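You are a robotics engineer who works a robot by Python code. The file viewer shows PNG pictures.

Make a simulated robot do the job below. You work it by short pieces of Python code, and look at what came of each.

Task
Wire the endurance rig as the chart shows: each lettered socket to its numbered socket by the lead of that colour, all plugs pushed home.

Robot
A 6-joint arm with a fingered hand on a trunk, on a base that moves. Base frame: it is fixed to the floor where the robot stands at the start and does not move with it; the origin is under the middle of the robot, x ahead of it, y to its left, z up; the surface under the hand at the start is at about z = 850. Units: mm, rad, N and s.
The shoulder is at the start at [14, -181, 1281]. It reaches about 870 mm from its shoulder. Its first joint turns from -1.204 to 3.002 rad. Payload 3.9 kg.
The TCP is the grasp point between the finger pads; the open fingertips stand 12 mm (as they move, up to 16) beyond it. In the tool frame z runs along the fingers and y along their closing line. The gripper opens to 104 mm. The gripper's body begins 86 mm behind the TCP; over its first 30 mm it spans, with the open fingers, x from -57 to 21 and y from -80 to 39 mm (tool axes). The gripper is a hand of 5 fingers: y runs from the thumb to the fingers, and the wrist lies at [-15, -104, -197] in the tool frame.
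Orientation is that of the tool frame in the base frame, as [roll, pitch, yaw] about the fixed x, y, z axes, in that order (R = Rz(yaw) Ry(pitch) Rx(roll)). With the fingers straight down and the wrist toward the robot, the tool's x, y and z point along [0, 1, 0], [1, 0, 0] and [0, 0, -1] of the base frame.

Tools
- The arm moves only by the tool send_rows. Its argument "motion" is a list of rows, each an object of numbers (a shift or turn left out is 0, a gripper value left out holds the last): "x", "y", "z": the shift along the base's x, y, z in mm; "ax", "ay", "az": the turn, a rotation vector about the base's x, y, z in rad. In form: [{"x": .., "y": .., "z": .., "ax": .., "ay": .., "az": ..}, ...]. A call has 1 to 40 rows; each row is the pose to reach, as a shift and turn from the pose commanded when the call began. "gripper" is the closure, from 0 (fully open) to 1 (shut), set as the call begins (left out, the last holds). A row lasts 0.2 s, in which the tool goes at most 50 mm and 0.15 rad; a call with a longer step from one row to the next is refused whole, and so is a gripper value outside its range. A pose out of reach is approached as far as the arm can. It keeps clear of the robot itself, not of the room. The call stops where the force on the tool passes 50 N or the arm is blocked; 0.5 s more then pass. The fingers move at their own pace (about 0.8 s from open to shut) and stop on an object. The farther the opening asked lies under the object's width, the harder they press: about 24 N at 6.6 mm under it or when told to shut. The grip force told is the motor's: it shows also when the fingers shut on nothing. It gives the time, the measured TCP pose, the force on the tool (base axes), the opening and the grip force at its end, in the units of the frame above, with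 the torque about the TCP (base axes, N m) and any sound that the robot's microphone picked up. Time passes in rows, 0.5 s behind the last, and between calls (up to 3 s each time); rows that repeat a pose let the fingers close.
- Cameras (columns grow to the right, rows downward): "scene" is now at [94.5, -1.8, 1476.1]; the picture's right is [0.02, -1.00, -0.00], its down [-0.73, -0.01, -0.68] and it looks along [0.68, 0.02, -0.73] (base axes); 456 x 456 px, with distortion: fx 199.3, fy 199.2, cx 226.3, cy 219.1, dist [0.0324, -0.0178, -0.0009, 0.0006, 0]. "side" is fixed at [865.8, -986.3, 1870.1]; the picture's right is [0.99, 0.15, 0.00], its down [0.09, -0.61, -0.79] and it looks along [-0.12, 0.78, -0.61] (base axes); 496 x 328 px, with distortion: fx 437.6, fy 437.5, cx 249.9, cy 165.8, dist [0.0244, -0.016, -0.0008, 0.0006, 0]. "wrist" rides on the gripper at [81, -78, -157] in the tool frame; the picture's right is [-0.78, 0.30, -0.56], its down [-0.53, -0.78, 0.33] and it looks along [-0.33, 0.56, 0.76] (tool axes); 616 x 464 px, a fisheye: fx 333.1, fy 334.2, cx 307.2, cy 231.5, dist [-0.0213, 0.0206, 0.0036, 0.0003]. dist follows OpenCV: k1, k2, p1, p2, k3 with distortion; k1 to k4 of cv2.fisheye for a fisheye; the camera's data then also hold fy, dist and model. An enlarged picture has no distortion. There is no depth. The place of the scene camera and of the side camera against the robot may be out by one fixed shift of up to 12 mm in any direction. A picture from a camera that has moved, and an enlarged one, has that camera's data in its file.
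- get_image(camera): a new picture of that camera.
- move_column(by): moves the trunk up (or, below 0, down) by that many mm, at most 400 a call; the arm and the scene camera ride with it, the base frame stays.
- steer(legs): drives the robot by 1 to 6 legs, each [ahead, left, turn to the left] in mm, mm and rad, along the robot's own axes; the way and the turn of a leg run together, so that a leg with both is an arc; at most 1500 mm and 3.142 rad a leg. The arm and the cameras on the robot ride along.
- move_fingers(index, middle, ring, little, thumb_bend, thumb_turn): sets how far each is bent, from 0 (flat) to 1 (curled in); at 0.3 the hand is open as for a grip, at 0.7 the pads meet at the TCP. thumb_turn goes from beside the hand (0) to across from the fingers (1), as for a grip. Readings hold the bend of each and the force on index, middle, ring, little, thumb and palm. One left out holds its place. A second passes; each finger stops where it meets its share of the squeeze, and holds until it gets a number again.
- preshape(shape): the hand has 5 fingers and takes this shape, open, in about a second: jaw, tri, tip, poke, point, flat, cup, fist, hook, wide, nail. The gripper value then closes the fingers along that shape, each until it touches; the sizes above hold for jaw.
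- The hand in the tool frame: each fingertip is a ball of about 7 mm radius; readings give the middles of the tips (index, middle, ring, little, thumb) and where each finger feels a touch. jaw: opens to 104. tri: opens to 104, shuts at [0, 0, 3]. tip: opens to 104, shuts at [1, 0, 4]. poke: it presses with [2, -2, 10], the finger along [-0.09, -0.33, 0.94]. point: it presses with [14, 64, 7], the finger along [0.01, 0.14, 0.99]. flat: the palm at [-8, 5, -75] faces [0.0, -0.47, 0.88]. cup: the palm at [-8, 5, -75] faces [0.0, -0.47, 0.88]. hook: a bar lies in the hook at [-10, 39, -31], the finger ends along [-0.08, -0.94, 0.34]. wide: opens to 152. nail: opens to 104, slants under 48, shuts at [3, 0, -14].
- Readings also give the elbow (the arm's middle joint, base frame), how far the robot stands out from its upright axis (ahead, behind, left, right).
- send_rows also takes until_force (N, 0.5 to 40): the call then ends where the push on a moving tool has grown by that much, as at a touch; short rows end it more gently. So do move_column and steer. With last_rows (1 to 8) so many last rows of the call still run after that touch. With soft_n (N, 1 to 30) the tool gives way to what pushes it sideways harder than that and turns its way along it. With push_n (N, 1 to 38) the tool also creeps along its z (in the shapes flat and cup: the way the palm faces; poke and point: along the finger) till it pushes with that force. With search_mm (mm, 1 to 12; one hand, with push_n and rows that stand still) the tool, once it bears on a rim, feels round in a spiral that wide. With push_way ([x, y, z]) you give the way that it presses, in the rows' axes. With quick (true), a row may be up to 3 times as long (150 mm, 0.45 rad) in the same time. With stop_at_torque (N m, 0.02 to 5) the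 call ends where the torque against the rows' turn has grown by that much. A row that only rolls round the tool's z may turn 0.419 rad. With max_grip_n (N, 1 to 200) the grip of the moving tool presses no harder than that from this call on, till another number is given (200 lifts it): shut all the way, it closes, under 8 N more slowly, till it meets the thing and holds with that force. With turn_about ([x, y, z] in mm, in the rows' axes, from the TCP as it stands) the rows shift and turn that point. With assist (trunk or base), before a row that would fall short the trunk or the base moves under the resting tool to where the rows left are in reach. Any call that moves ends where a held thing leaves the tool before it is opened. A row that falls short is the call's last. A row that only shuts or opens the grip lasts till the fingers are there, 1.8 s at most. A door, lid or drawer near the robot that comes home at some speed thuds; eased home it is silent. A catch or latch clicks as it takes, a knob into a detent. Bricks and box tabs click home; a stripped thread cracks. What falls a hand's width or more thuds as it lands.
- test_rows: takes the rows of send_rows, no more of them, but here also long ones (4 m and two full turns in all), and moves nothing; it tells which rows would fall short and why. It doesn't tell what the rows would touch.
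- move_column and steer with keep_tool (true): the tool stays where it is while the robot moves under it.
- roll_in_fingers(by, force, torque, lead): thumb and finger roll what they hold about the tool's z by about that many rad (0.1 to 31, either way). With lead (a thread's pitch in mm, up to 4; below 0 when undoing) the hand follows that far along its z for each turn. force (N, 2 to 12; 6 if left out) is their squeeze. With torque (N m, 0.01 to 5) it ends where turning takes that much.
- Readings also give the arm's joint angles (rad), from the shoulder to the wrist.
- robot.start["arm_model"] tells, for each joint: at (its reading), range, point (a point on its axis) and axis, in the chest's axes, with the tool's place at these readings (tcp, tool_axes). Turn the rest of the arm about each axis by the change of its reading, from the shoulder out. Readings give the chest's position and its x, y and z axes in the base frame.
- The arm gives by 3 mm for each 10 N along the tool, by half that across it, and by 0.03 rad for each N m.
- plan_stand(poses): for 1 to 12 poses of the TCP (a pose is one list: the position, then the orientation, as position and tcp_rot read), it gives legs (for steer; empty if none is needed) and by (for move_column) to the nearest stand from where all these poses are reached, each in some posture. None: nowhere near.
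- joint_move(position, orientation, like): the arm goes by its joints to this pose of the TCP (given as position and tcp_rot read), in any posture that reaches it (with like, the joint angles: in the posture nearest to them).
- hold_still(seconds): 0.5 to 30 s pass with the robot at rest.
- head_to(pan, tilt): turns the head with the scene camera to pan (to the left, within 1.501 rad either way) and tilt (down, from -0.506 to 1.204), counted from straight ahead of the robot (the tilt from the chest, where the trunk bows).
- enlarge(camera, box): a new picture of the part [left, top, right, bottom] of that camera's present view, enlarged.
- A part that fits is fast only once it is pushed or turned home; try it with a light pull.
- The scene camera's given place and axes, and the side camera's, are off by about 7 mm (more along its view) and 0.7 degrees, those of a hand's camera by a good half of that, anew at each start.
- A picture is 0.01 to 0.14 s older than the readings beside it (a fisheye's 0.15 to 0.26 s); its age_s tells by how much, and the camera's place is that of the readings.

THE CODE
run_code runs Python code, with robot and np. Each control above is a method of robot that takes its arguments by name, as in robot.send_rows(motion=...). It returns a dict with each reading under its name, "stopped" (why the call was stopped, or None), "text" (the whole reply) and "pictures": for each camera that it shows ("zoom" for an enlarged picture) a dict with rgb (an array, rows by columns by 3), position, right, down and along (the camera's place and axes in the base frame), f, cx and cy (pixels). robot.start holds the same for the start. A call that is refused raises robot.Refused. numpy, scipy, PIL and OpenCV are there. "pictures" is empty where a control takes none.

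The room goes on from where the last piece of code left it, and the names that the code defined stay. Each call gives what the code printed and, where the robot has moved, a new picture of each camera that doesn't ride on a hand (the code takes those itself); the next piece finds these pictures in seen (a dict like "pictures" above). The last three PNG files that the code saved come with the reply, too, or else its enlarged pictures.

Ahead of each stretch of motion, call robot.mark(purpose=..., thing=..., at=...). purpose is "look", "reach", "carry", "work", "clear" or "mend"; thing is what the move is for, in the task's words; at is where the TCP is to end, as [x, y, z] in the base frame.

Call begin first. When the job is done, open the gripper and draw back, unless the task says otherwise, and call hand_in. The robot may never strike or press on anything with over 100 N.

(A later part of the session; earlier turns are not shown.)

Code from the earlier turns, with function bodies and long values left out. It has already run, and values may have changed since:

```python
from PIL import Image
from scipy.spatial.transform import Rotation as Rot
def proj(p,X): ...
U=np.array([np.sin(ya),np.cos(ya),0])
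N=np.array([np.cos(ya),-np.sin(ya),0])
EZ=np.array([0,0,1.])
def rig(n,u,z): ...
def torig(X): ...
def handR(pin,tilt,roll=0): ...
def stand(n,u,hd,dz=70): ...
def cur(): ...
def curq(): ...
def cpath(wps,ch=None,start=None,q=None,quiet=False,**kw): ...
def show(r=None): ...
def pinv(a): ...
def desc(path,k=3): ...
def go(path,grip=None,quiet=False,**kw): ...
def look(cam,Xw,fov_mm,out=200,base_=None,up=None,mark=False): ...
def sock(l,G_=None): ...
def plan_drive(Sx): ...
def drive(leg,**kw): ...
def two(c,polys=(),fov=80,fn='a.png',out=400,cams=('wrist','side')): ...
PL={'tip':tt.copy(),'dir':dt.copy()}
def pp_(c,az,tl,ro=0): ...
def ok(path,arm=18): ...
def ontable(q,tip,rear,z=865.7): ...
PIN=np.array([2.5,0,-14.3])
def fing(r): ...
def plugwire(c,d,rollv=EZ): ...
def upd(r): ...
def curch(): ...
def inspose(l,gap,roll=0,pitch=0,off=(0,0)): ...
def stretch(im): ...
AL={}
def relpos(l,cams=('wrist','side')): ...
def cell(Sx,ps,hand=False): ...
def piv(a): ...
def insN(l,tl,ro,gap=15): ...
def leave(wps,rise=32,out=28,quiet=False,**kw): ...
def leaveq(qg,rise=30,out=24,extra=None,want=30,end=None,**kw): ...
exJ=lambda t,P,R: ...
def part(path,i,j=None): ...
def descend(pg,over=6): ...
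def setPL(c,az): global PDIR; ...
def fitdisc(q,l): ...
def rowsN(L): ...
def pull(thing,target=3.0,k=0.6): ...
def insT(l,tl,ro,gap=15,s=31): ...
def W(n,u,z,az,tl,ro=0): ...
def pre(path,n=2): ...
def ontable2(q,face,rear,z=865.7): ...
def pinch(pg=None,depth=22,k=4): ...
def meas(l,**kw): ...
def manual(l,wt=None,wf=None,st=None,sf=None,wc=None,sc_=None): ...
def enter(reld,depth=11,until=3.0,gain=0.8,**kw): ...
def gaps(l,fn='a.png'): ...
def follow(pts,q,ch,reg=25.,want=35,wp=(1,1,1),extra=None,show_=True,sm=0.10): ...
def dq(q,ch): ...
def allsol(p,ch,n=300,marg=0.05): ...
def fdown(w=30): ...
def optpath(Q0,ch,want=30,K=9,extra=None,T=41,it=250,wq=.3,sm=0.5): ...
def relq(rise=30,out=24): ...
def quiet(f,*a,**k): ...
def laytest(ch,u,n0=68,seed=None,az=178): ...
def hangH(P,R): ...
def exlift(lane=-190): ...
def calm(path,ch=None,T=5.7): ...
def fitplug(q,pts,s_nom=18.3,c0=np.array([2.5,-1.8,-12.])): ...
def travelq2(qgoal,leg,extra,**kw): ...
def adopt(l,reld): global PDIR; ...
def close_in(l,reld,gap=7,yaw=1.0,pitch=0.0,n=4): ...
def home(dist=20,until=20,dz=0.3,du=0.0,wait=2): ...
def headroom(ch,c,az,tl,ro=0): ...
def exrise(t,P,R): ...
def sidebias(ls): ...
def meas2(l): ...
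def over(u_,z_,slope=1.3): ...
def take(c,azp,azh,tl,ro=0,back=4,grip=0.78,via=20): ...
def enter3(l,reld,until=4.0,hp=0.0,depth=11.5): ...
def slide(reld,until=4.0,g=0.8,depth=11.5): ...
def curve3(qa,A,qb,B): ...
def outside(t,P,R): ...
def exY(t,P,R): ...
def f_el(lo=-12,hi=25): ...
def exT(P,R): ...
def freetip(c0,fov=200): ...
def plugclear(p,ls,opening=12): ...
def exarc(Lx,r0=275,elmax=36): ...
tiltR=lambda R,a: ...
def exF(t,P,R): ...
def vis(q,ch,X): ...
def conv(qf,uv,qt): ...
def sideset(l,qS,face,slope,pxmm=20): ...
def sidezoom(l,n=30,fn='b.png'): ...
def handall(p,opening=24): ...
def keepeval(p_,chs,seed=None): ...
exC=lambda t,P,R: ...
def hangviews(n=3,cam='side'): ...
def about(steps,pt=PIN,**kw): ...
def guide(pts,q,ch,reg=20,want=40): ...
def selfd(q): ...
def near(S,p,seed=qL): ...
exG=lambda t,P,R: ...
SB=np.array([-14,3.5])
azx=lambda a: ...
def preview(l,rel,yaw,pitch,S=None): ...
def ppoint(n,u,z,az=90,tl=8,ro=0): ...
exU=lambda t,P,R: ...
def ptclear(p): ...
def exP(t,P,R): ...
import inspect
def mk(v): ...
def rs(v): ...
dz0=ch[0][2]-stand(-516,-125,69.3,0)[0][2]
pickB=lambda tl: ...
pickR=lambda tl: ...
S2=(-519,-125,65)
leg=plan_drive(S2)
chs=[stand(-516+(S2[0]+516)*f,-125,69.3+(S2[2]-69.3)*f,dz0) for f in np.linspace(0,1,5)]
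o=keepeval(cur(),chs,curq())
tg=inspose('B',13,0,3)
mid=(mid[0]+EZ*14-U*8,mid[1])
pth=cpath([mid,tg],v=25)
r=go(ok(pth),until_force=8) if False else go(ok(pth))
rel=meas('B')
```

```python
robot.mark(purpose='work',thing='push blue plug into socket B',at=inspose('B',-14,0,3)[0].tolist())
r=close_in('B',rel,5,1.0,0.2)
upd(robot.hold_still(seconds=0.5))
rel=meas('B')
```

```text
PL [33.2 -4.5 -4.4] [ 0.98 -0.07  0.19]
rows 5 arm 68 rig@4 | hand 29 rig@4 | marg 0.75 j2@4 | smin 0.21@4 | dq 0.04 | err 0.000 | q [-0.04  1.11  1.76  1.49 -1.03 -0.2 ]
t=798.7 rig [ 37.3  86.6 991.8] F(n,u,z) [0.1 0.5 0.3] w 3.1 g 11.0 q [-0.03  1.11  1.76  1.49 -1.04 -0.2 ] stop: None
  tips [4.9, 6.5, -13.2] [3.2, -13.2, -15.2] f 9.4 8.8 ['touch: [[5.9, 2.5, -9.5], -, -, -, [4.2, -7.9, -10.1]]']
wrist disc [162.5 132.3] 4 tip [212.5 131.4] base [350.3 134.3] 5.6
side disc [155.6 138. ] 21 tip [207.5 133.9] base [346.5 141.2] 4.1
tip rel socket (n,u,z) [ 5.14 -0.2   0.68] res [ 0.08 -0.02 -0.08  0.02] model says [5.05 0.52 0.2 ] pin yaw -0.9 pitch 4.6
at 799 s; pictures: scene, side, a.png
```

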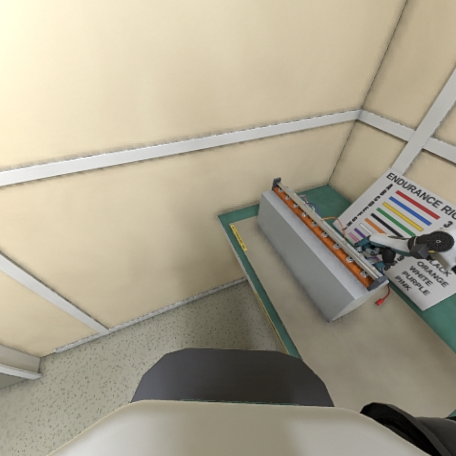

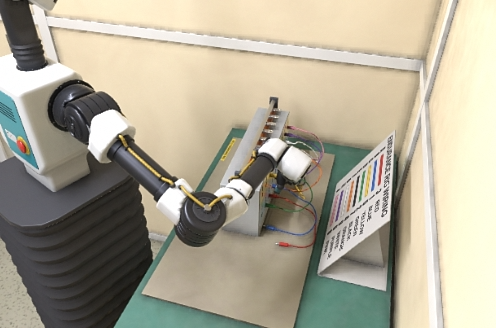

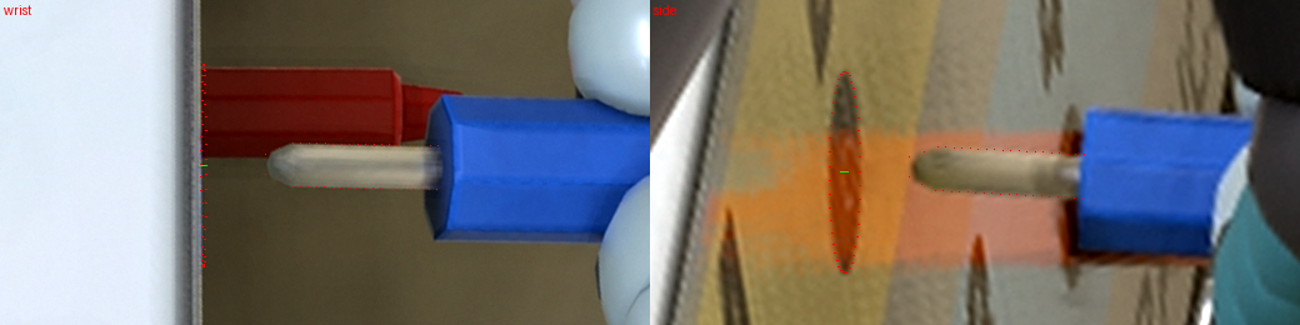

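```python
rel=(np.array([5.1,0.45,0.22]),rel[1])
d_in=slide(rel,until=4)
gaps('B')
```

```text
t=801.1 rig [ 24.8  85.  994.4] F(n,u,z) [-2.9 -0.6  0.4] w 2.0 g 18.2 q [-0.08  1.15  1.82  1.49 -0.99 -0.15] stop: stopped in row 6: the force on the tool changed by as much as was asked; the commanded pose now lies on the row's line, as far along as the tool got
  tips [3.1, 7.3, -13.6] [4.0, -11.4, -14.8] f 16.5 17.3 ['touch: [[1.1, 3.5, -8.3], -, -, -, [2.6, -8.3, -7.9]]']
moved [-12.   -2.5   2.5] pin in by 6.9 [([2.0, -36.0, -15.0], np.float64(4.2)), ([2.0, -36.0, -15.0], np.float64(4.7)), ([2.0, -36.0, -15.0], np.float64(6.2))]
at 801 s; pictures: scene, side, a.png
```

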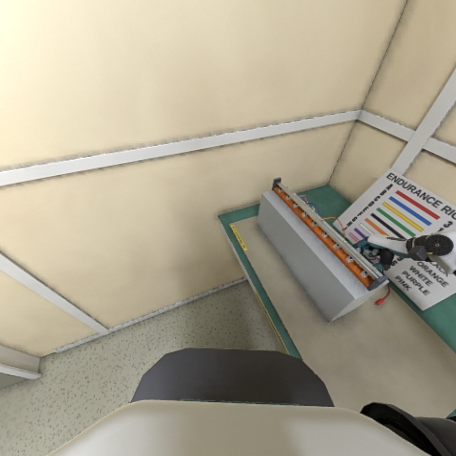

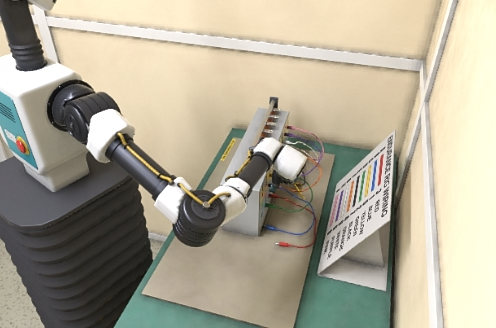

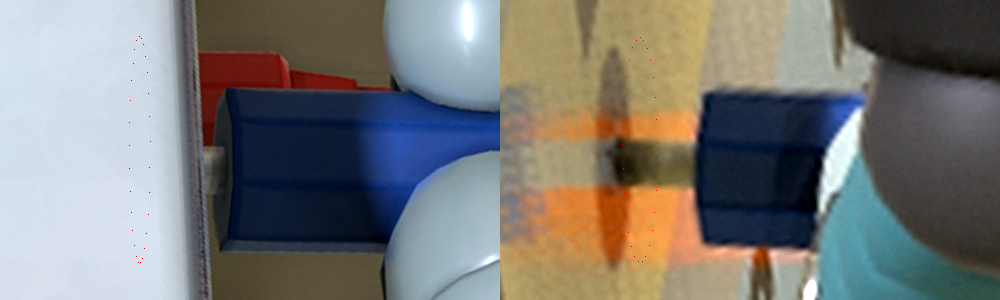

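```python
r=home(18,until=28,wait=0,du=-2.0); print([l for l in r['text'].split('\n') if 'heard' in l or 'snap' in l])
gaps('B')
```

```text
rows 8 arm 49 bar@7 | hand 1 rig@7 | marg 0.63 j2@7 | smin 0.18@7 | dq 0.01 | err 0.000 | q [-0.14  1.18  1.88  1.47 -0.94 -0.09]
t=802.8 rig [ 13.4  84.9 995.2] F(n,u,z) [13.   2.3  1.1] w 2.4 g 24.0 q [-0.15  1.2   1.88  1.48 -0.92 -0.09] stop: None
  tips [3.7, 7.9, -12.4] [2.2, -11.3, -15.0] f 24.0 22.5 ['touch: [[2.2, 4.0, -10.0], -, -, -, [0.5, -7.3, -8.6]]', 'heard: snap']
['heard: snap']
at 803 s; pictures: scene, side, a.png
```

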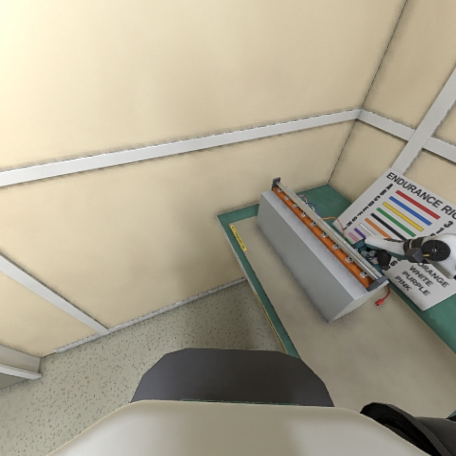

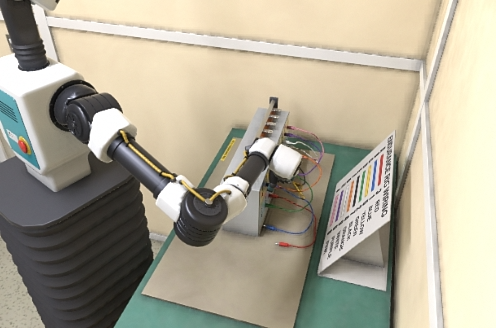

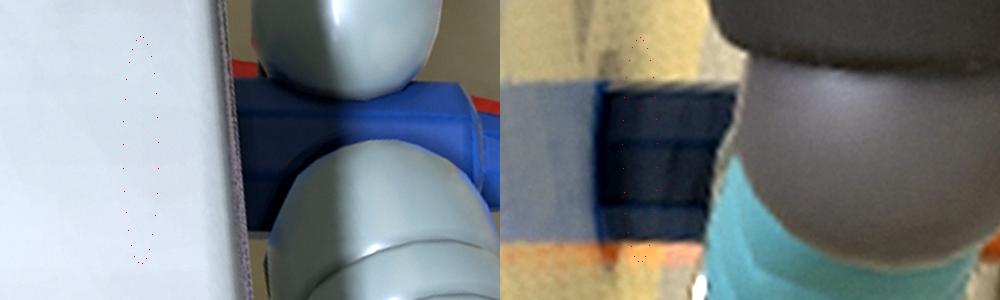

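```python
r=pull('blue plug in socket B',3,0.67); gaps('B')
```

```text
t=803.9 rig [ 15.7  86.5 996.5] F(n,u,z) [-5.7  1.7  1.1] w 2.4 g 24.1 q [-0.11  1.17  1.85  1.49 -0.96 -0.13] stop: None
  tips [4.5, 7.5, -13.2] [2.4, -12.8, -15.0] f 21.8 22.3 ['touch: [[2.5, 3.9, -10.4], -, -, -, [0.9, -7.1, -8.7]]']
at 804 s; pictures: scene, side, a.png
```

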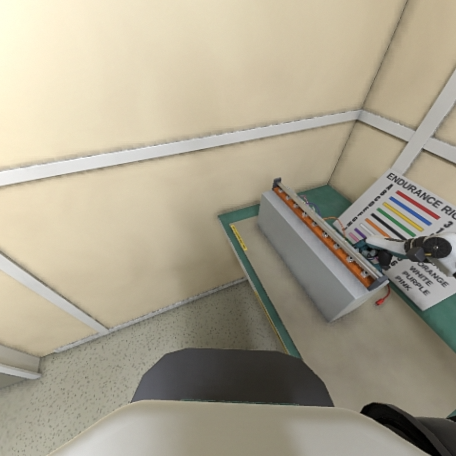

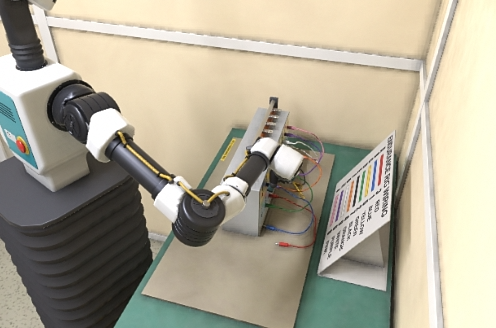

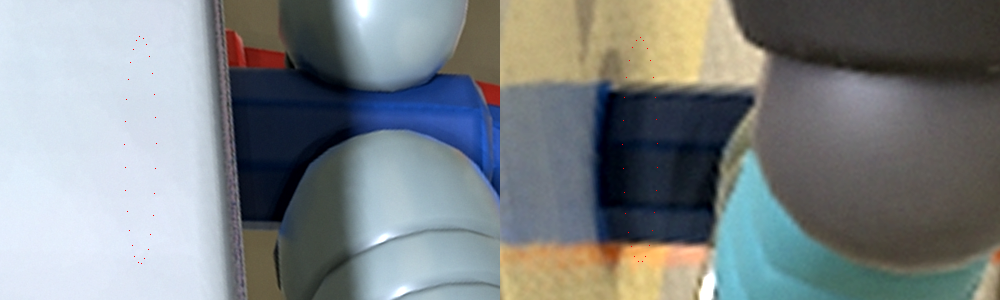

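```python
q1=look('side',rig(85,50,900),260,800)
Image.fromarray(stretch(q1['rgb'])).save('a.png')
```

```text
at 804 s; pictures: a.png
```

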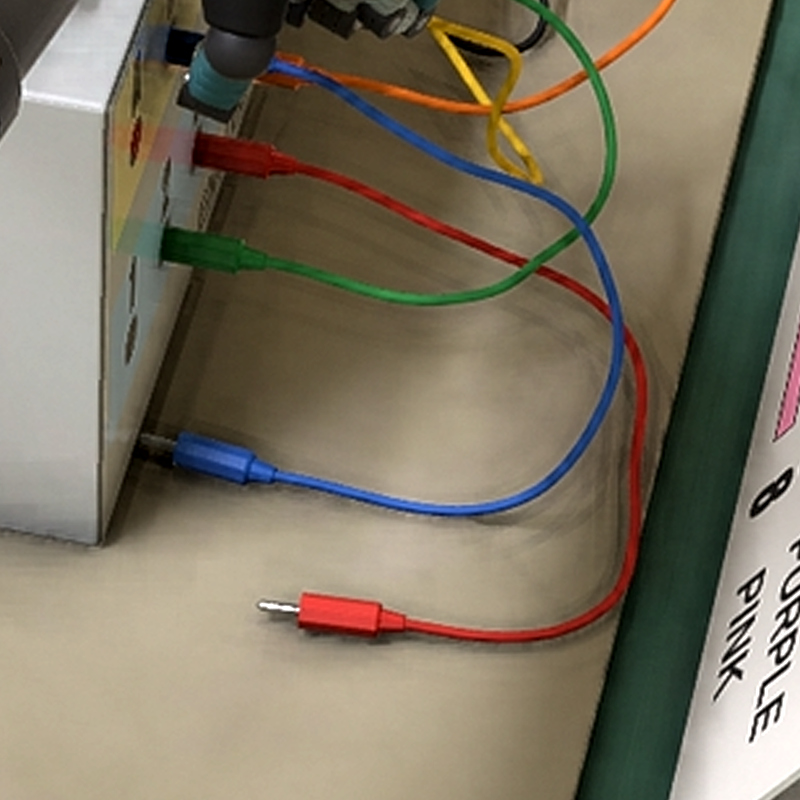

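```python
c,az=ontable(q1,(138,438),(277,475))
ch=curch(); pp,R_=cur(); up=-R_[:,2]
azh=172
hov=pp_(c+30*EZ-4.5*pinv(az),azh,28,0); print('hover',torig(hov[0]))
def PT(n,u,z,a,tl): return (rig(n,u,z),handR(pinv(a),tl,0))
wps=[(pp+up*13+N*7,tiltR(R_,2)),(pp+up*27+N*22-U*4,tiltR(R_,6)),PT(50,48,1024,178,25),PT(54,10,985,175,27),PT(50,8,930,173,28),PT(42,22,898,172,28),hov]
pth=cpath(wps); desc(pth,1)
for i in range(len(pth[0])):
    p_=(pth[0][i],pth[1][i]); pc=plugclear(p_,['B','C','2'],20); print(i,[pc[k][0] for k in pc],handall(p_,22))
```

```text
len 48.6 centre [ 26.2  42.4 865.7] az 173.4
hover [ 26.19  42.55 881.9 ]
rows 12 arm 57 rig@11 | hand 10 rig@0 | marg 0.66 j3@6 | smin 0.11@6 | dq 0.15 | err 0.000 | q [-0.06  0.94  1.42  1.69 -1.05 -0.51]
   0 [ 16.  86. 996.] pin az 176 el -12
   1 [  22.   86. 1005.] pin az 176 el -11
   2 [  37.   85. 1018.] pin az 176 el -8
   3 [  47.   73. 1023.] pin az 177 el -4
   4 [  49.   53. 1024.] pin az 178 el -2
   5 [  51.   35. 1020.] pin az 178 el -1
   6 [ 54.  15. 998.] pin az 176 el -0
   7 [ 53.   9. 964.] pin az 174 el 1
   8 [ 49.   8. 925.] pin az 173 el 1
   9 [ 43.  20. 900.] pin az 172 el 1
   10 [ 33.  34. 887.] pin az 172 el 1
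   11 [ 26.  43. 882.] pin az 172 el 1
0 [2.9, 2.9, 78.7] {'chart': (187, [-40.0, 22.0, -62.0]), 'table': (143, [2.0, -40.0, -15.0]), 'rig': (4, [2.0, -40.0, -15.0])}
1 [7.7, 9.4, 87.1] {'chart': (184, [-40.0, 22.0, -62.0]), 'table': (151, [2.0, -40.0, -15.0]), 'rig': (11, [2.0, -40.0, -15.0])}
2 [21.4, 25.2, 100.5] {'chart': (175, [-40.0, 22.0, -62.0]), 'table': (164, [2.0, -40.0, -15.0]), 'rig': (26, [2.0, -40.0, -15.0])}
3 [26.9, 39.1, 107.1] {'chart': (164, [-40.0, 22.0, -62.0]), 'table': (169, [2.0, -40.0, -15.0]), 'rig': (38, [2.0, -40.0, -15.0])}
4 [31.0, 52.5, 108.9] {'chart': (160, [-40.0, 22.0, -62.0]), 'table': (169, [2.0, -40.0, -15.0]), 'rig': (41, [2.0, -40.0, -15.0])}
5 [33.8, 65.2, 109.0] {'chart': (155, [-40.0, 22.0, -62.0]), 'table': (165, [2.0, -40.0, -15.0]), 'rig': (44, [2.0, -40.0, -15.0])}
6 [37.1, 77.6, 96.0] {'chart': (140, [-40.0, 22.0, -62.0]), 'table': (143, [2.0, -40.0, -15.0]), 'rig': (48, [2.0, -18.0, -14.0])}
7 [40.9, 78.9, 70.1] {'chart': (121, [-40.0, 22.0, -62.0]), 'table': (109, [2.0, -40.0, -15.0]), 'rig': (48, [2.0, -18.0, -14.0])}
8 [54.0, 87.7, 45.3] {'chart': (104, [-40.0, 22.0, -62.0]), 'table': (71, [2.0, -40.0, -15.0]), 'rig': (44, [2.0, -18.0, -14.0])}
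9 [54.3, 90.0, 26.9] {'chart': (97, [-40.0, 22.0, -62.0]), 'table': (45, [2.0, -40.0, -15.0]), 'rig': (36, [2.0, -40.0, -15.0])}
10 [52.6, 82.8, 11.5] {'chart': (99, [-40.0, 22.0, -62.0]), 'table': (32, [2.0, -40.0, -15.0]), 'rig': (22, [2.0, -40.0, -15.0])}
11 [48.5, 77.0, 2.8] {'chart': (103, [-40.0, 22.0, -62.0]), 'table': (27, [2.0, -40.0, -15.0]), 'rig': (15, [2.0, -40.0, -15.0])}
at 804 s; pictures: none, as the robot has not moved
```

```python
hov=pp_(c+30*EZ-4.5*pinv(az)-U*15,173,31,0); print('hover',torig(hov[0]))
wps=[(pp+up*13+N*7,tiltR(R_,2)),(pp+up*27+N*22-U*4,tiltR(R_,6)),PT(50,48,1024,178,26),PT(54,12,985,176,29),PT(48,10,930,174,31),PT(36,19,897,173,31),hov]
pth=ok(cpath(wps))
for i in range(len(pth[0])):
    p_=(pth[0][i],pth[1][i]); pc=plugclear(p_,['B','C','2'],20); print(i,torig(p_[0]).round(0),[pc[k][0] for k in pc])
k=3
robot.mark(purpose='clear',thing='blue plug in socket B',at=pth[0][k].tolist())
```

```text
hover [ 25.47  27.56 882.15]
rows 11 arm 58 bar@0 | hand 10 rig@0 | marg 0.70 j2@1 | smin 0.14@5 | dq 0.15 | err 0.000 | q [-0.06  0.96  1.36  1.79 -1.1  -0.57]
0 [ 16.  86. 996.] [2.9, 2.9, 78.7]
1 [  22.   86. 1005.] [7.9, 9.5, 87.3]
2 [  38.   85. 1018.] [22.3, 25.9, 101.2]
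3 [  47.   72. 1023.] [26.9, 39.5, 107.1]
4 [  50.   52. 1024.] [31.5, 53.4, 109.1]
5 [  52.   31. 1016.] [33.5, 67.8, 106.8]
6 [ 54.  12. 983.] [38.4, 77.2, 84.0]
7 [ 50.  10. 944.] [44.4, 80.3, 54.3]
8 [ 42.  14. 911.] [54.2, 89.2, 33.3]
9 [ 33.  22. 891.] [56.9, 91.0, 19.1]
10 [ 25.  28. 882.] [58.6, 89.2, 10.2]
at 804 s; pictures: none, as the robot has not moved
```

```python
p1=ok(cpath(wps[:2]))
robot.mark(purpose='clear',thing='blue plug in socket B',at=p1[0][-1].tolist())
r=go(pre(p1,2),grip=0.85); fing(r)
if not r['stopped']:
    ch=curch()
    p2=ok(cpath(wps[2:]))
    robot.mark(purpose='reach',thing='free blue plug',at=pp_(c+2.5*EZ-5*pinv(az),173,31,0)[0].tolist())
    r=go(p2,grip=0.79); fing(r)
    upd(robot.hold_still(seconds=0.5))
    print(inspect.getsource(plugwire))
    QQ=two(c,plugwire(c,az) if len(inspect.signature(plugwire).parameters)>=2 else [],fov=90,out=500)
```

```text
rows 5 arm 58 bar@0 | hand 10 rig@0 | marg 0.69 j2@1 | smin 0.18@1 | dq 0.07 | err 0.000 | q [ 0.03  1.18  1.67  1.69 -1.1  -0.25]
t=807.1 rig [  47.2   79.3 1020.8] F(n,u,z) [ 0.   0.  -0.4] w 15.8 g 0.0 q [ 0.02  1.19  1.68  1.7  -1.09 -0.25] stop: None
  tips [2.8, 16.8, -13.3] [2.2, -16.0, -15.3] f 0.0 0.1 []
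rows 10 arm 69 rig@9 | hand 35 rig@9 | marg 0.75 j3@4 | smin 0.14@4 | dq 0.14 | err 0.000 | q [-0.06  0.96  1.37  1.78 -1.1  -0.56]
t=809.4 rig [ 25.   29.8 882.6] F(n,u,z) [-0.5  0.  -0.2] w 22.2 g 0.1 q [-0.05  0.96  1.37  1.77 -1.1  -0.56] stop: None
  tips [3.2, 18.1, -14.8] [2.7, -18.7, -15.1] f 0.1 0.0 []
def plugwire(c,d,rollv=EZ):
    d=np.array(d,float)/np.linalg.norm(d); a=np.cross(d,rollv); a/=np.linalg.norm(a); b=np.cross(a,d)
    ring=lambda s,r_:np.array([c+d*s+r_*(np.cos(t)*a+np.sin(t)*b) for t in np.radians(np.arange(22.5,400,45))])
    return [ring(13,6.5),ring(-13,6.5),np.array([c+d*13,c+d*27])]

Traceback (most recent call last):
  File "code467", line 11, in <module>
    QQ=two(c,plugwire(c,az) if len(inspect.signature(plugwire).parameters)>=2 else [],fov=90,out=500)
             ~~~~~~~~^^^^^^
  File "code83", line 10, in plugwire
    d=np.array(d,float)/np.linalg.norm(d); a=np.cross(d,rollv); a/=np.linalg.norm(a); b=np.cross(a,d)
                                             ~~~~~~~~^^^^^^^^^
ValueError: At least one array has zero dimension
at 810 s; pictures: scene, side
```

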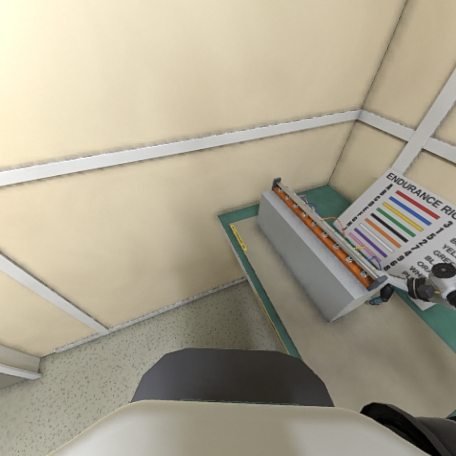

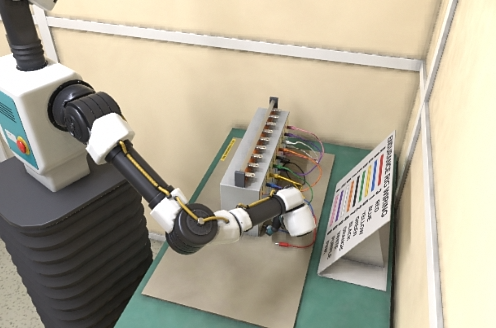

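```python
QQ=two(c,plugwire(c,pinv(az)),fov=110,out=600)
```

```text
at 810 s; pictures: a.png
```

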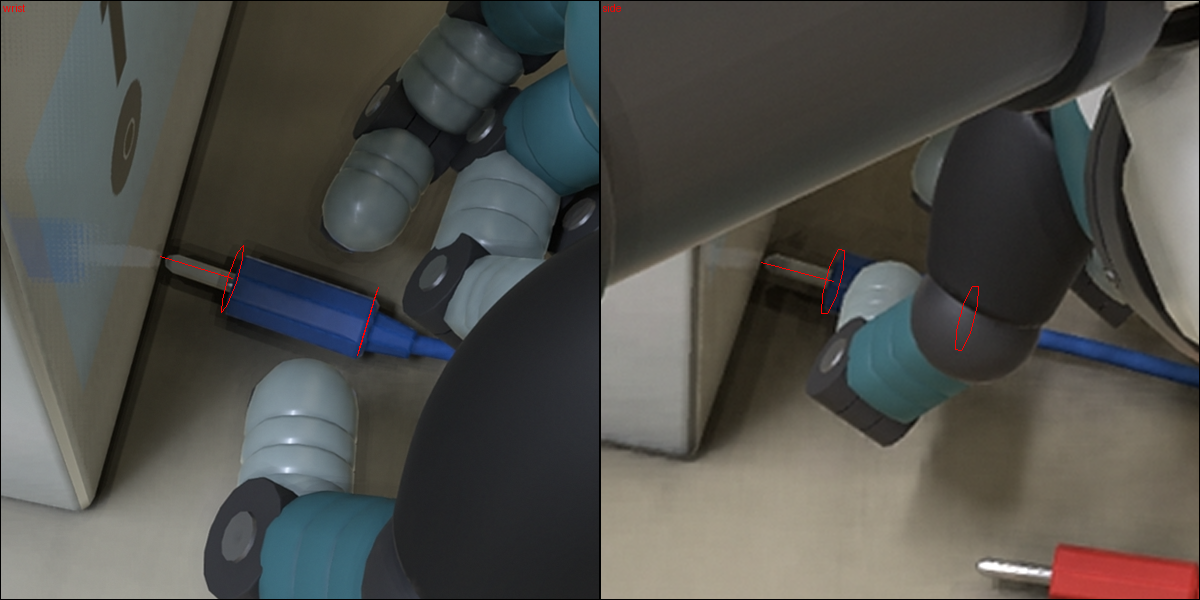

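```python
c,az=ontable(QQ[0],(165,262),(414,345))
pg=pp_(c+2.5*EZ-5*pinv(az),az,31,-0.5); print(torig(pg[0]),handall(pg,22),plugclear(pg,['2'],22))
r=pinch(pg)
setPL(c,az)
upd(robot.hold_still(seconds=0.5)) if False else None
pp,R_=cur(); QQ=two(pp+R_@PIN,plugwire(c,pinv(az)),fov=80,out=500)
```

```text
len 48.2 centre [ 27.1  40.9 865.7] az 172.3
[ 26.91  41.1  854.66] {'chart': (87, [-40.0, 5.0, -80.0]), 'table': (-1, [2.0, -40.0, -15.0]), 'rig': (16, [2.0, -40.0, -15.0])} {'2': (15.4, [5.0, 22.0, -62.0])}
t=812.5 rig [ 27.2  40.3 854.5] F(n,u,z) [0.3 0.6 1.2] w 22.5 g 0.1 q [ 0.04  0.86  1.25  1.7  -1.14 -0.62] stop: stopped in row 10: the force on the tool changed by as much as was asked; the commanded pose now lies on the row's line, as far along as the tool got
tip heights [868.96 868.56]
t=815.1 rig [ 27.   39.9 854. ] F(n,u,z) [-0.  -0.5  2.4] w 5.6 g 6.0 q [ 0.04  0.85  1.24  1.7  -1.14 -0.63] stop: None
  tips [4.1, 8.1, -12.9] [3.0, -13.3, -15.4] f 6.6 8.2 ['touch: [[3.9, 4.3, -13.4], -, -, -, [2.6, -8.5, -11.4]]']
PL [29.2  1.1  3.9] [ 0.86 -0.    0.51] pinch from face 18.3 c [  1.5   1.2 -12.7]
at 815 s; pictures: scene, side, a.png
```

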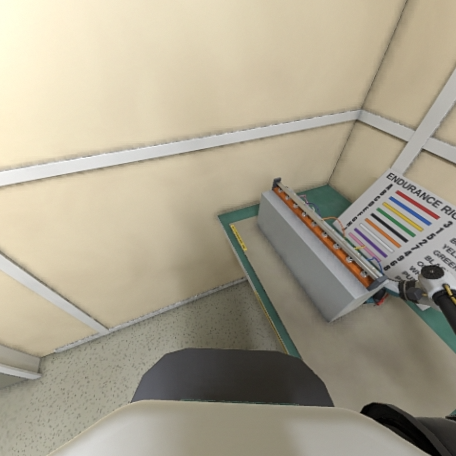

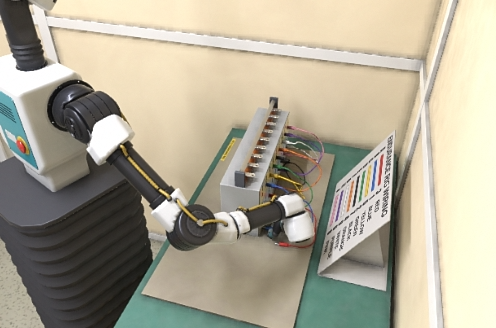

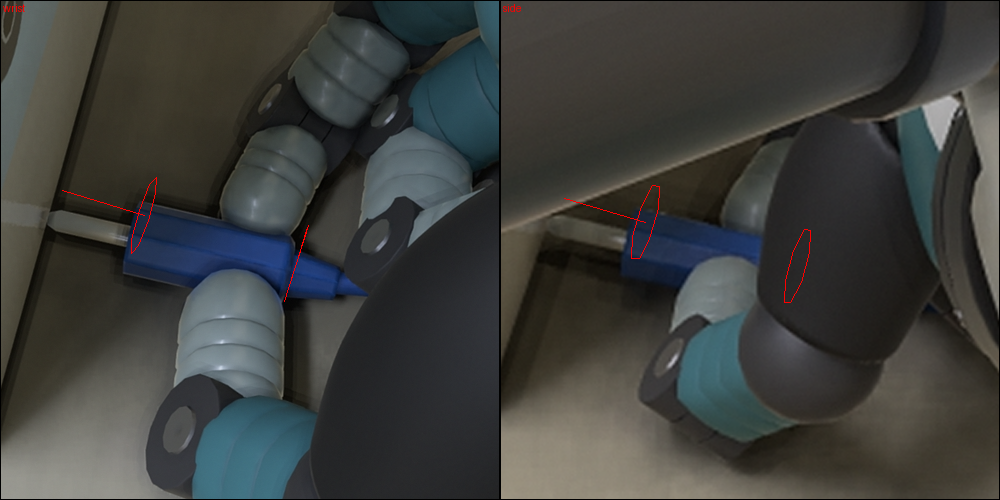

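```python
c2,az2=ontable(QQ[0],(47,219),(338,284)); setPL(c2,az2)
t,d=fitplug(QQ[0],{0:(47,219),14:(131,238),48:(338,284)},19)
ch=curch(); pp,R_=cur()
tg=inspose('1',14,0,-6); print(torig(tg[0]),np.degrees(np.arcsin(tg[1][2,0])),plugclear(tg,['2']),cell(ch,[tg,inspose('1',-16,0,-6)]))
```

```text
len 48.0 centre [ 26.1  37.8 865.7] az 177.6
PL [29.6 -4.7  4.1] [ 0.85 -0.09  0.51] pinch from face 19.0 c [  1.4  -1.6 -12.8]
tilt 33.4 yaw -4.1 from face 18.1 off [-0.1 -0.5] tip [29.2 -4.1  5.2] res [ 0.6  0.1  0.2 -0.1 -0.7  0.1 -2.1 -0.3 -0.1 -0.7]
[ 43.41  38.95 910.64] 24.921431554324613 {'2': (15.9, [3.0, 30.0, -19.0])}  42/0.25
at 815 s; pictures: none, as the robot has not moved
```

```python
tg=inspose('1',15,0,-5,off=(0,-2.5))
Rm=Rot.from_rotvec(Rot.from_matrix(tg[1]@R_.T).as_rotvec()*.5).as_matrix()@R_
wps=[(pp+N*5+EZ*8-U*3,R_),(rig(44,28,882),Rm),(rig(48,31,903),tg[1]),tg]
pth=ok(cpath(wps,v=14,v0=5,v1=5,acc=4))
for i in range(len(pth[0])):
    p_=(pth[0][i],pth[1][i]); print(i,torig(p_[0]).round(0),plugclear(p_,['2','B'],12),torig(p_[0]+p_[1]@PL['tip']).round(0))
robot.mark(purpose='carry',thing='blue plug to socket 1',at=tg[0].tolist())
r=go(pre(pth,3),grip=1.0,max_grip_n=200); fing(r)
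upd(robot.hold_still(seconds=0.5))
rel=meas('1')
```

```text
rows 8 arm 65 rig@0 | hand 10 table@0 | marg 0.87 j4@2 | smin 0.25@6 | dq 0.05 | err 0.000 | q [-0.03  1.    1.42  1.72 -1.09 -0.54]
0 [ 27.  40. 854.] {'2': (16.4, [5.0, 22.0, -62.0]), 'B': (74.9, [5.0, 5.0, -80.0])} [ -1.  39. 866.]
1 [ 30.  38. 859.] {'2': (19.0, [5.0, 22.0, -62.0]), 'B': (72.9, [5.0, 5.0, -80.0])} [  2.  37. 871.]
2 [ 35.  35. 866.] {'2': (20.7, [4.0, 40.0, -40.0]), 'B': (70.7, [5.0, 5.0, -80.0])} [  7.  34. 878.]
3 [ 41.  30. 875.] {'2': (23.7, [4.0, 40.0, -40.0]), 'B': (67.7, [5.0, 22.0, -62.0])} [ 13.  28. 886.]
4 [ 45.  28. 886.] {'2': (24.8, [4.0, 37.0, -33.0]), 'B': (59.9, [5.0, 22.0, -62.0])} [ 17.  26. 897.]
5 [ 48.  30. 898.] {'2': (24.0, [3.0, 30.0, -19.0]), 'B': (50.5, [5.0, 22.0, -62.0])} [ 19.  28. 908.]
6 [ 47.  34. 906.] {'2': (20.6, [3.0, 30.0, -19.0]), 'B': (42.8, [5.0, 22.0, -62.0])} [ 18.  32. 915.]
7 [ 44.  39. 908.] {'2': (15.9, [3.0, 30.0, -19.0]), 'B': (37.6, [5.0, 22.0, -62.0])} [ 16.  37. 917.]
t=817.6 rig [ 44.5  36.9 905.2] F(n,u,z) [-0.7  0.6 -0.4] w 3.6 g 10.6 q [-0.04  1.    1.42  1.73 -1.08 -0.53] stop: None
  tips [4.4, 8.7, -12.2] [2.1, -13.2, -14.4] f 10.2 10.3 ['touch: [[3.5, 4.2, -11.8], -, -, -, [4.3, -7.1, -12.1]]']
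wrist disc [103.3 114.5] 38 tip [263.6 126.2] base [402.3 124.4] 5.3
side disc [ 99.7 114.6] 13 tip [260.5 128.5] base [397.9 128. ] 4.4
tip rel socket (n,u,z) [16.1  -0.64 -1.34] res [ 0.03 -0.01 -0.03  0.01] model says [15.69 -1.66 -4.38] pin yaw -1.2 pitch 0.9
at 818 s; pictures: scene, side, a.png
```

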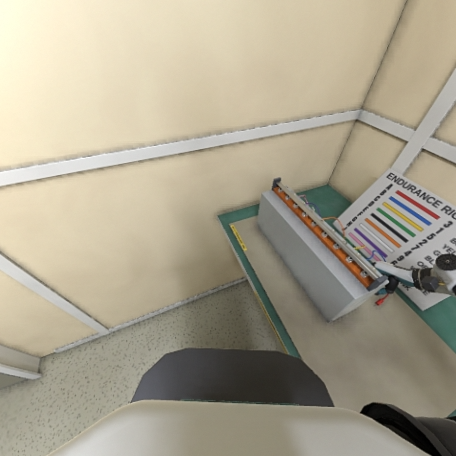

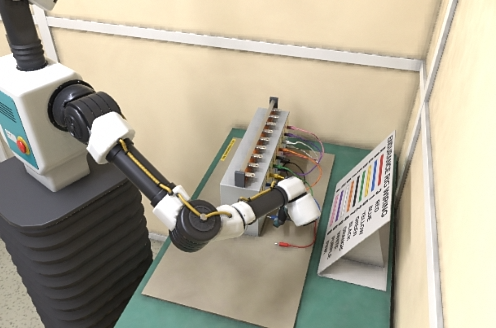

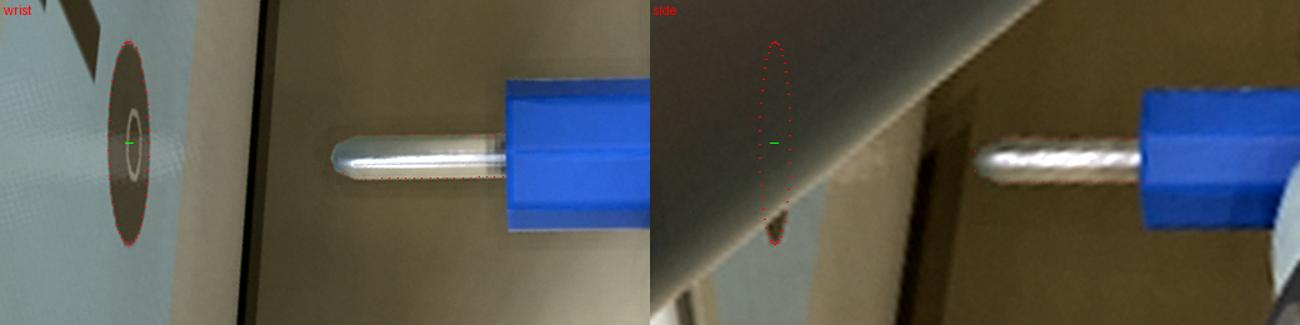

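```python
print(AL['side']['c']-proj(AL['side']['q'],sock('1')),SB, AL['wrist']['c']-proj(AL['wrist']['q'],sock('1')))
for cam in AL: 
    dd=sock('1')-AL[cam]['q']['position']; print(cam,(np.array([N,U,EZ])@dd/np.linalg.norm(dd)).round(2))
SB=np.array([-20.3,4.0])
AL['side']['c']=proj(AL['side']['q'],sock('1'))+SB; rel2=relpos('1')
```

```text
[-22.   6.] [-14.    3.5] [-17.35   1.5 ]
wrist [-0.2   0.43 -0.88]
side [-0.15  0.7  -0.7 ]
tip rel socket (n,u,z) [15.95 -0.39 -1.86] res [-0.01 -0.    0.    0.01] model says [15.69 -1.66 -4.38] pin yaw -1.2 pitch 0.9
at 818 s; pictures: none, as the robot has not moved
```

```python
rel=((rel[0]+rel2[0])/2,rel[1])
robot.mark(purpose='work',thing='push blue plug into socket 1',at=(cur()[0]-N*30).tolist())
r=close_in('1',rel,5,1.0,0.0)
upd(robot.hold_still(seconds=0.5))
rel=meas('1'); print(AL['side']['c']-proj(AL['side']['q'],sock('1')))
```

```text
PL [30.6 -3.5  1.5] [ 0.9  -0.12  0.42]
rows 5 arm 64 rig@4 | hand 36 rig@4 | marg 0.94 j4@1 | smin 0.25@4 | dq 0.03 | err 0.000 | q [-0.1   1.03  1.49  1.75 -1.02 -0.48]
t=819.3 rig [ 33.7  38.5 907.4] F(n,u,z) [ 0.6  0.3 -0.5] w 3.9 g 11.0 q [-0.1   1.03  1.49  1.75 -1.02 -0.49] stop: None
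  tips [4.4, 8.7, -12.2] [2.0, -12.8, -14.9] f 10.3 10.4 ['touch: [[3.4, 4.2, -11.5], -, -, -, [4.4, -7.5, -12.2]]']
wrist disc [161.3 126.1] 32 tip [206.4 116.1] base [346.1 121.9] 6.8
side disc [154.5 138.6] 13 tip [199.1 127.6] base [337.8 134.3] 4.5
tip rel socket (n,u,z) [4.56 0.71 0.85] res [-0.01 -0.    0.02  0.  ] model says [4.72 1.03 0.  ] pin yaw 1.5 pitch 2.4
[-22.3   5. ]
at 820 s; pictures: scene, side, a.png
```

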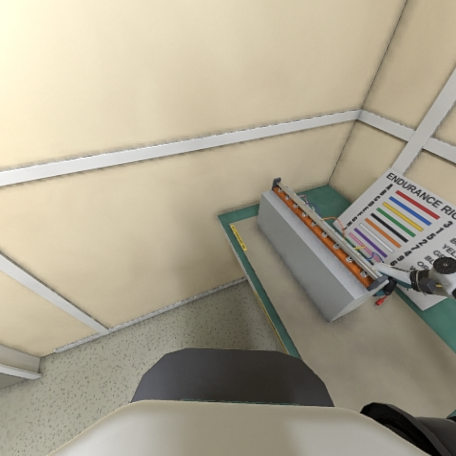

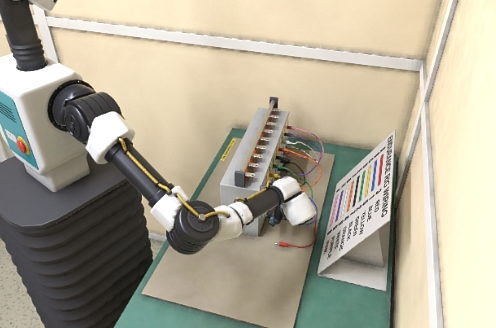

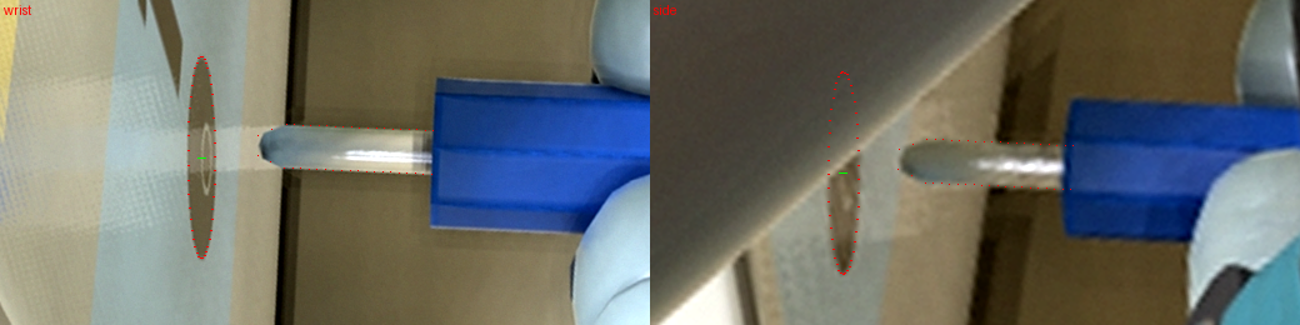

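```python
d_in=slide(rel,until=4)
gaps('1')
```

```text
t=821.7 rig [ 21.4  38.  908. ] F(n,u,z) [-1.1 -1.8 -0.3] w 3.7 g 19.9 q [-0.14  1.04  1.54  1.75 -0.98 -0.47] stop: stopped in row 6: the force on the tool changed by as much as was asked; the commanded pose now lies on the row's line, as far along as the tool got
  tips [3.9, 8.2, -13.0] [4.0, -12.9, -15.1] f 17.2 19.0 ['touch: [[3.0, 2.7, -11.7], -, -, -, [6.0, -7.6, -11.3]]']
moved [-12.2  -0.4   0.8] pin in by 7.7 [([2.0, -36.0, -15.0], np.float64(2.4)), ([2.0, -36.0, -15.0], np.float64(2.9)), ([2.0, -36.0, -15.0], np.float64(4.4))]
at 822 s; pictures: scene, side, a.png
```

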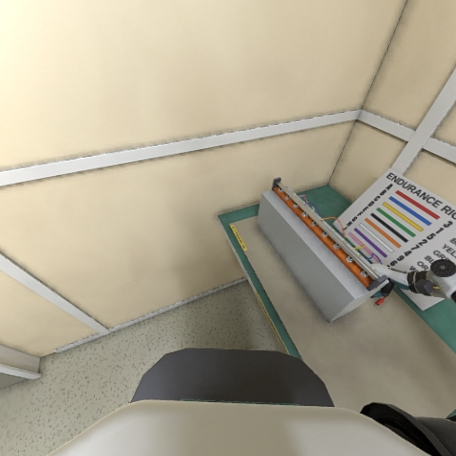

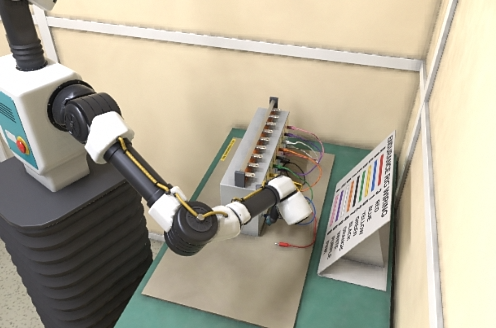

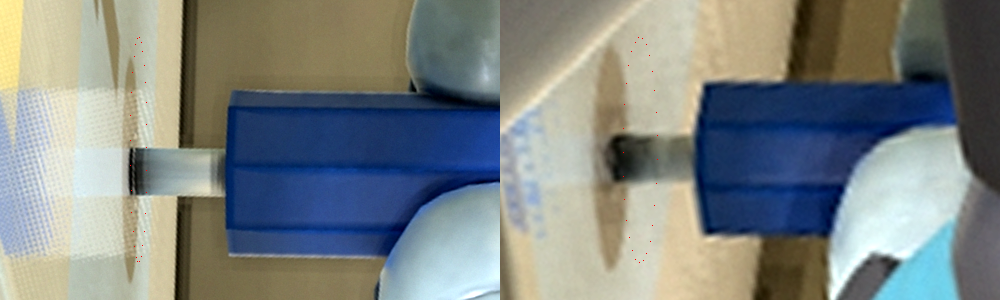

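```python
r=home(18,until=28,wait=0,du=-2.0)
gaps('1')
```

```text
rows 8 arm 36 rig@7 | hand 6 rig@7 | marg 0.89 j2@7 | smin 0.25@7 | dq 0.01 | err 0.000 | q [-0.2   1.07  1.62  1.75 -0.92 -0.42]
t=823.4 rig [ 12.1  37.2 908.9] F(n,u,z) [15.   2.1 -3.3] w 3.6 g 24.1 q [-0.22  1.09  1.63  1.75 -0.9  -0.42] stop: None
  tips [3.9, 8.2, -13.0] [1.0, -12.0, -15.4] f 25.0 22.0 ['touch: [[2.6, 3.9, -11.9], -, -, -, [3.7, -6.9, -10.9]]', 'heard: snap']
at 823 s; pictures: scene, side, a.png
```

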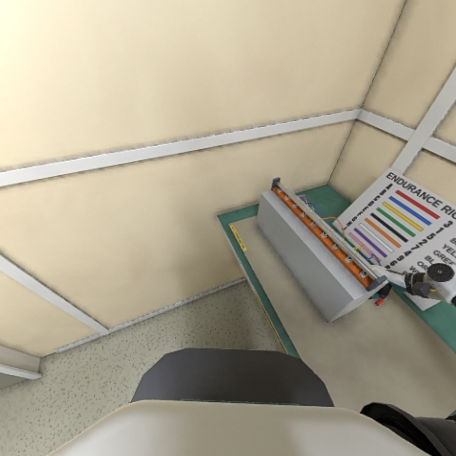

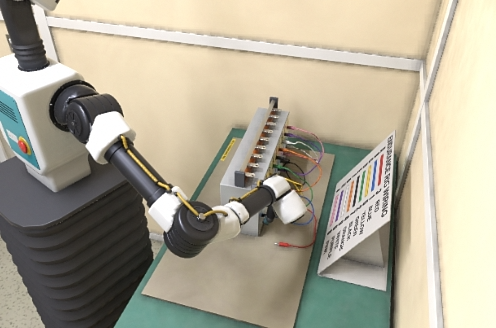

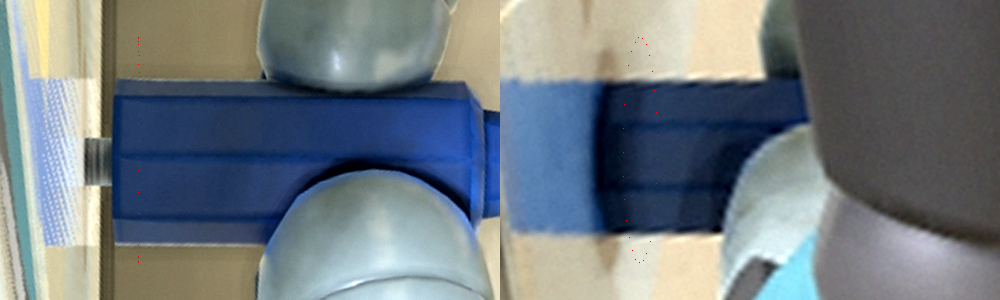

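```python
gaps('1')
```

```text
at 823 s; pictures: a.png
```

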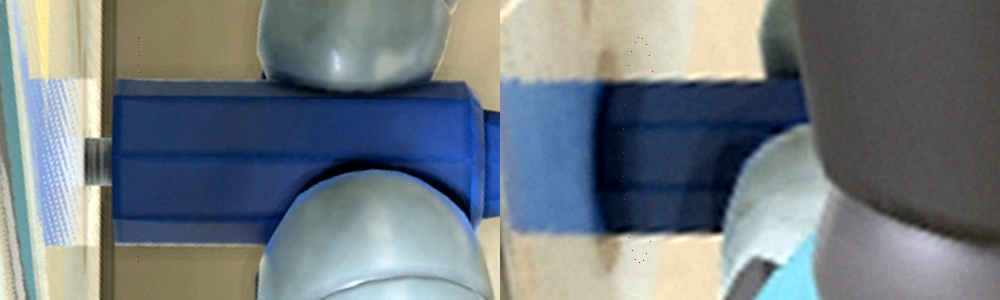

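```python
r=upd(robot.hold_still(seconds=0.5)); show(r); gaps('1')
```

```text
t=823.9 rig [ 12.2  37.2 908.9] F(n,u,z) [14.6  0.4 -3.1] w 3.6 g 23.9 q [-0.22  1.09  1.63  1.76 -0.9  -0.42] stop: None
at 824 s; pictures: scene, side, a.png
```

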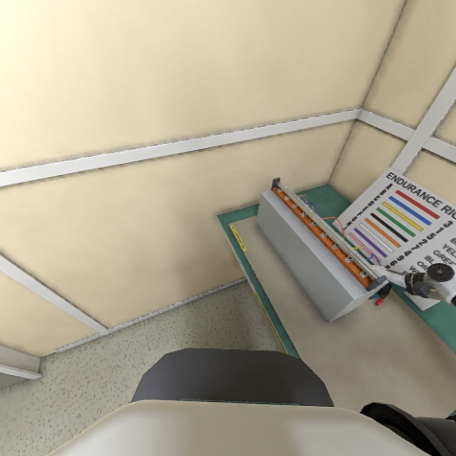

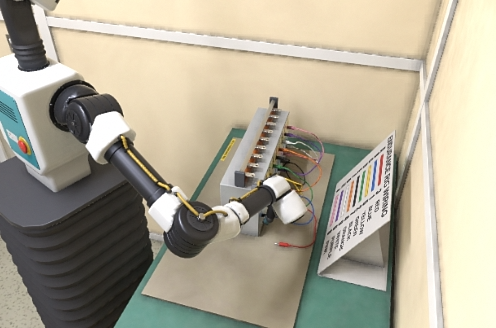

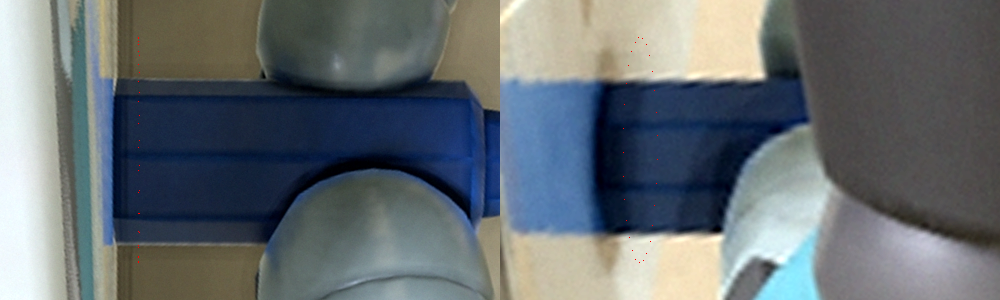

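```python
r=pull('blue plug in socket 1',3,0.62); gaps('1')
q1=look('side',rig(85,20,890),260,800)
Image.fromarray(stretch(q1['rgb'])).save('b.png')
```

```text
t=824.9 rig [ 14.   38.1 907.7] F(n,u,z) [-4.3  1.  -3.4] w 3.1 g 24.2 q [-0.18  1.06  1.58  1.76 -0.94 -0.45] stop: None
  tips [3.9, 8.2, -13.0] [2.7, -12.1, -14.4] f 22.9 21.2 ['touch: [[3.8, 3.8, -11.0], -, -, -, [6.7, -8.2, -11.0]]']
at 825 s; pictures: scene, side, a.png, b.png
```

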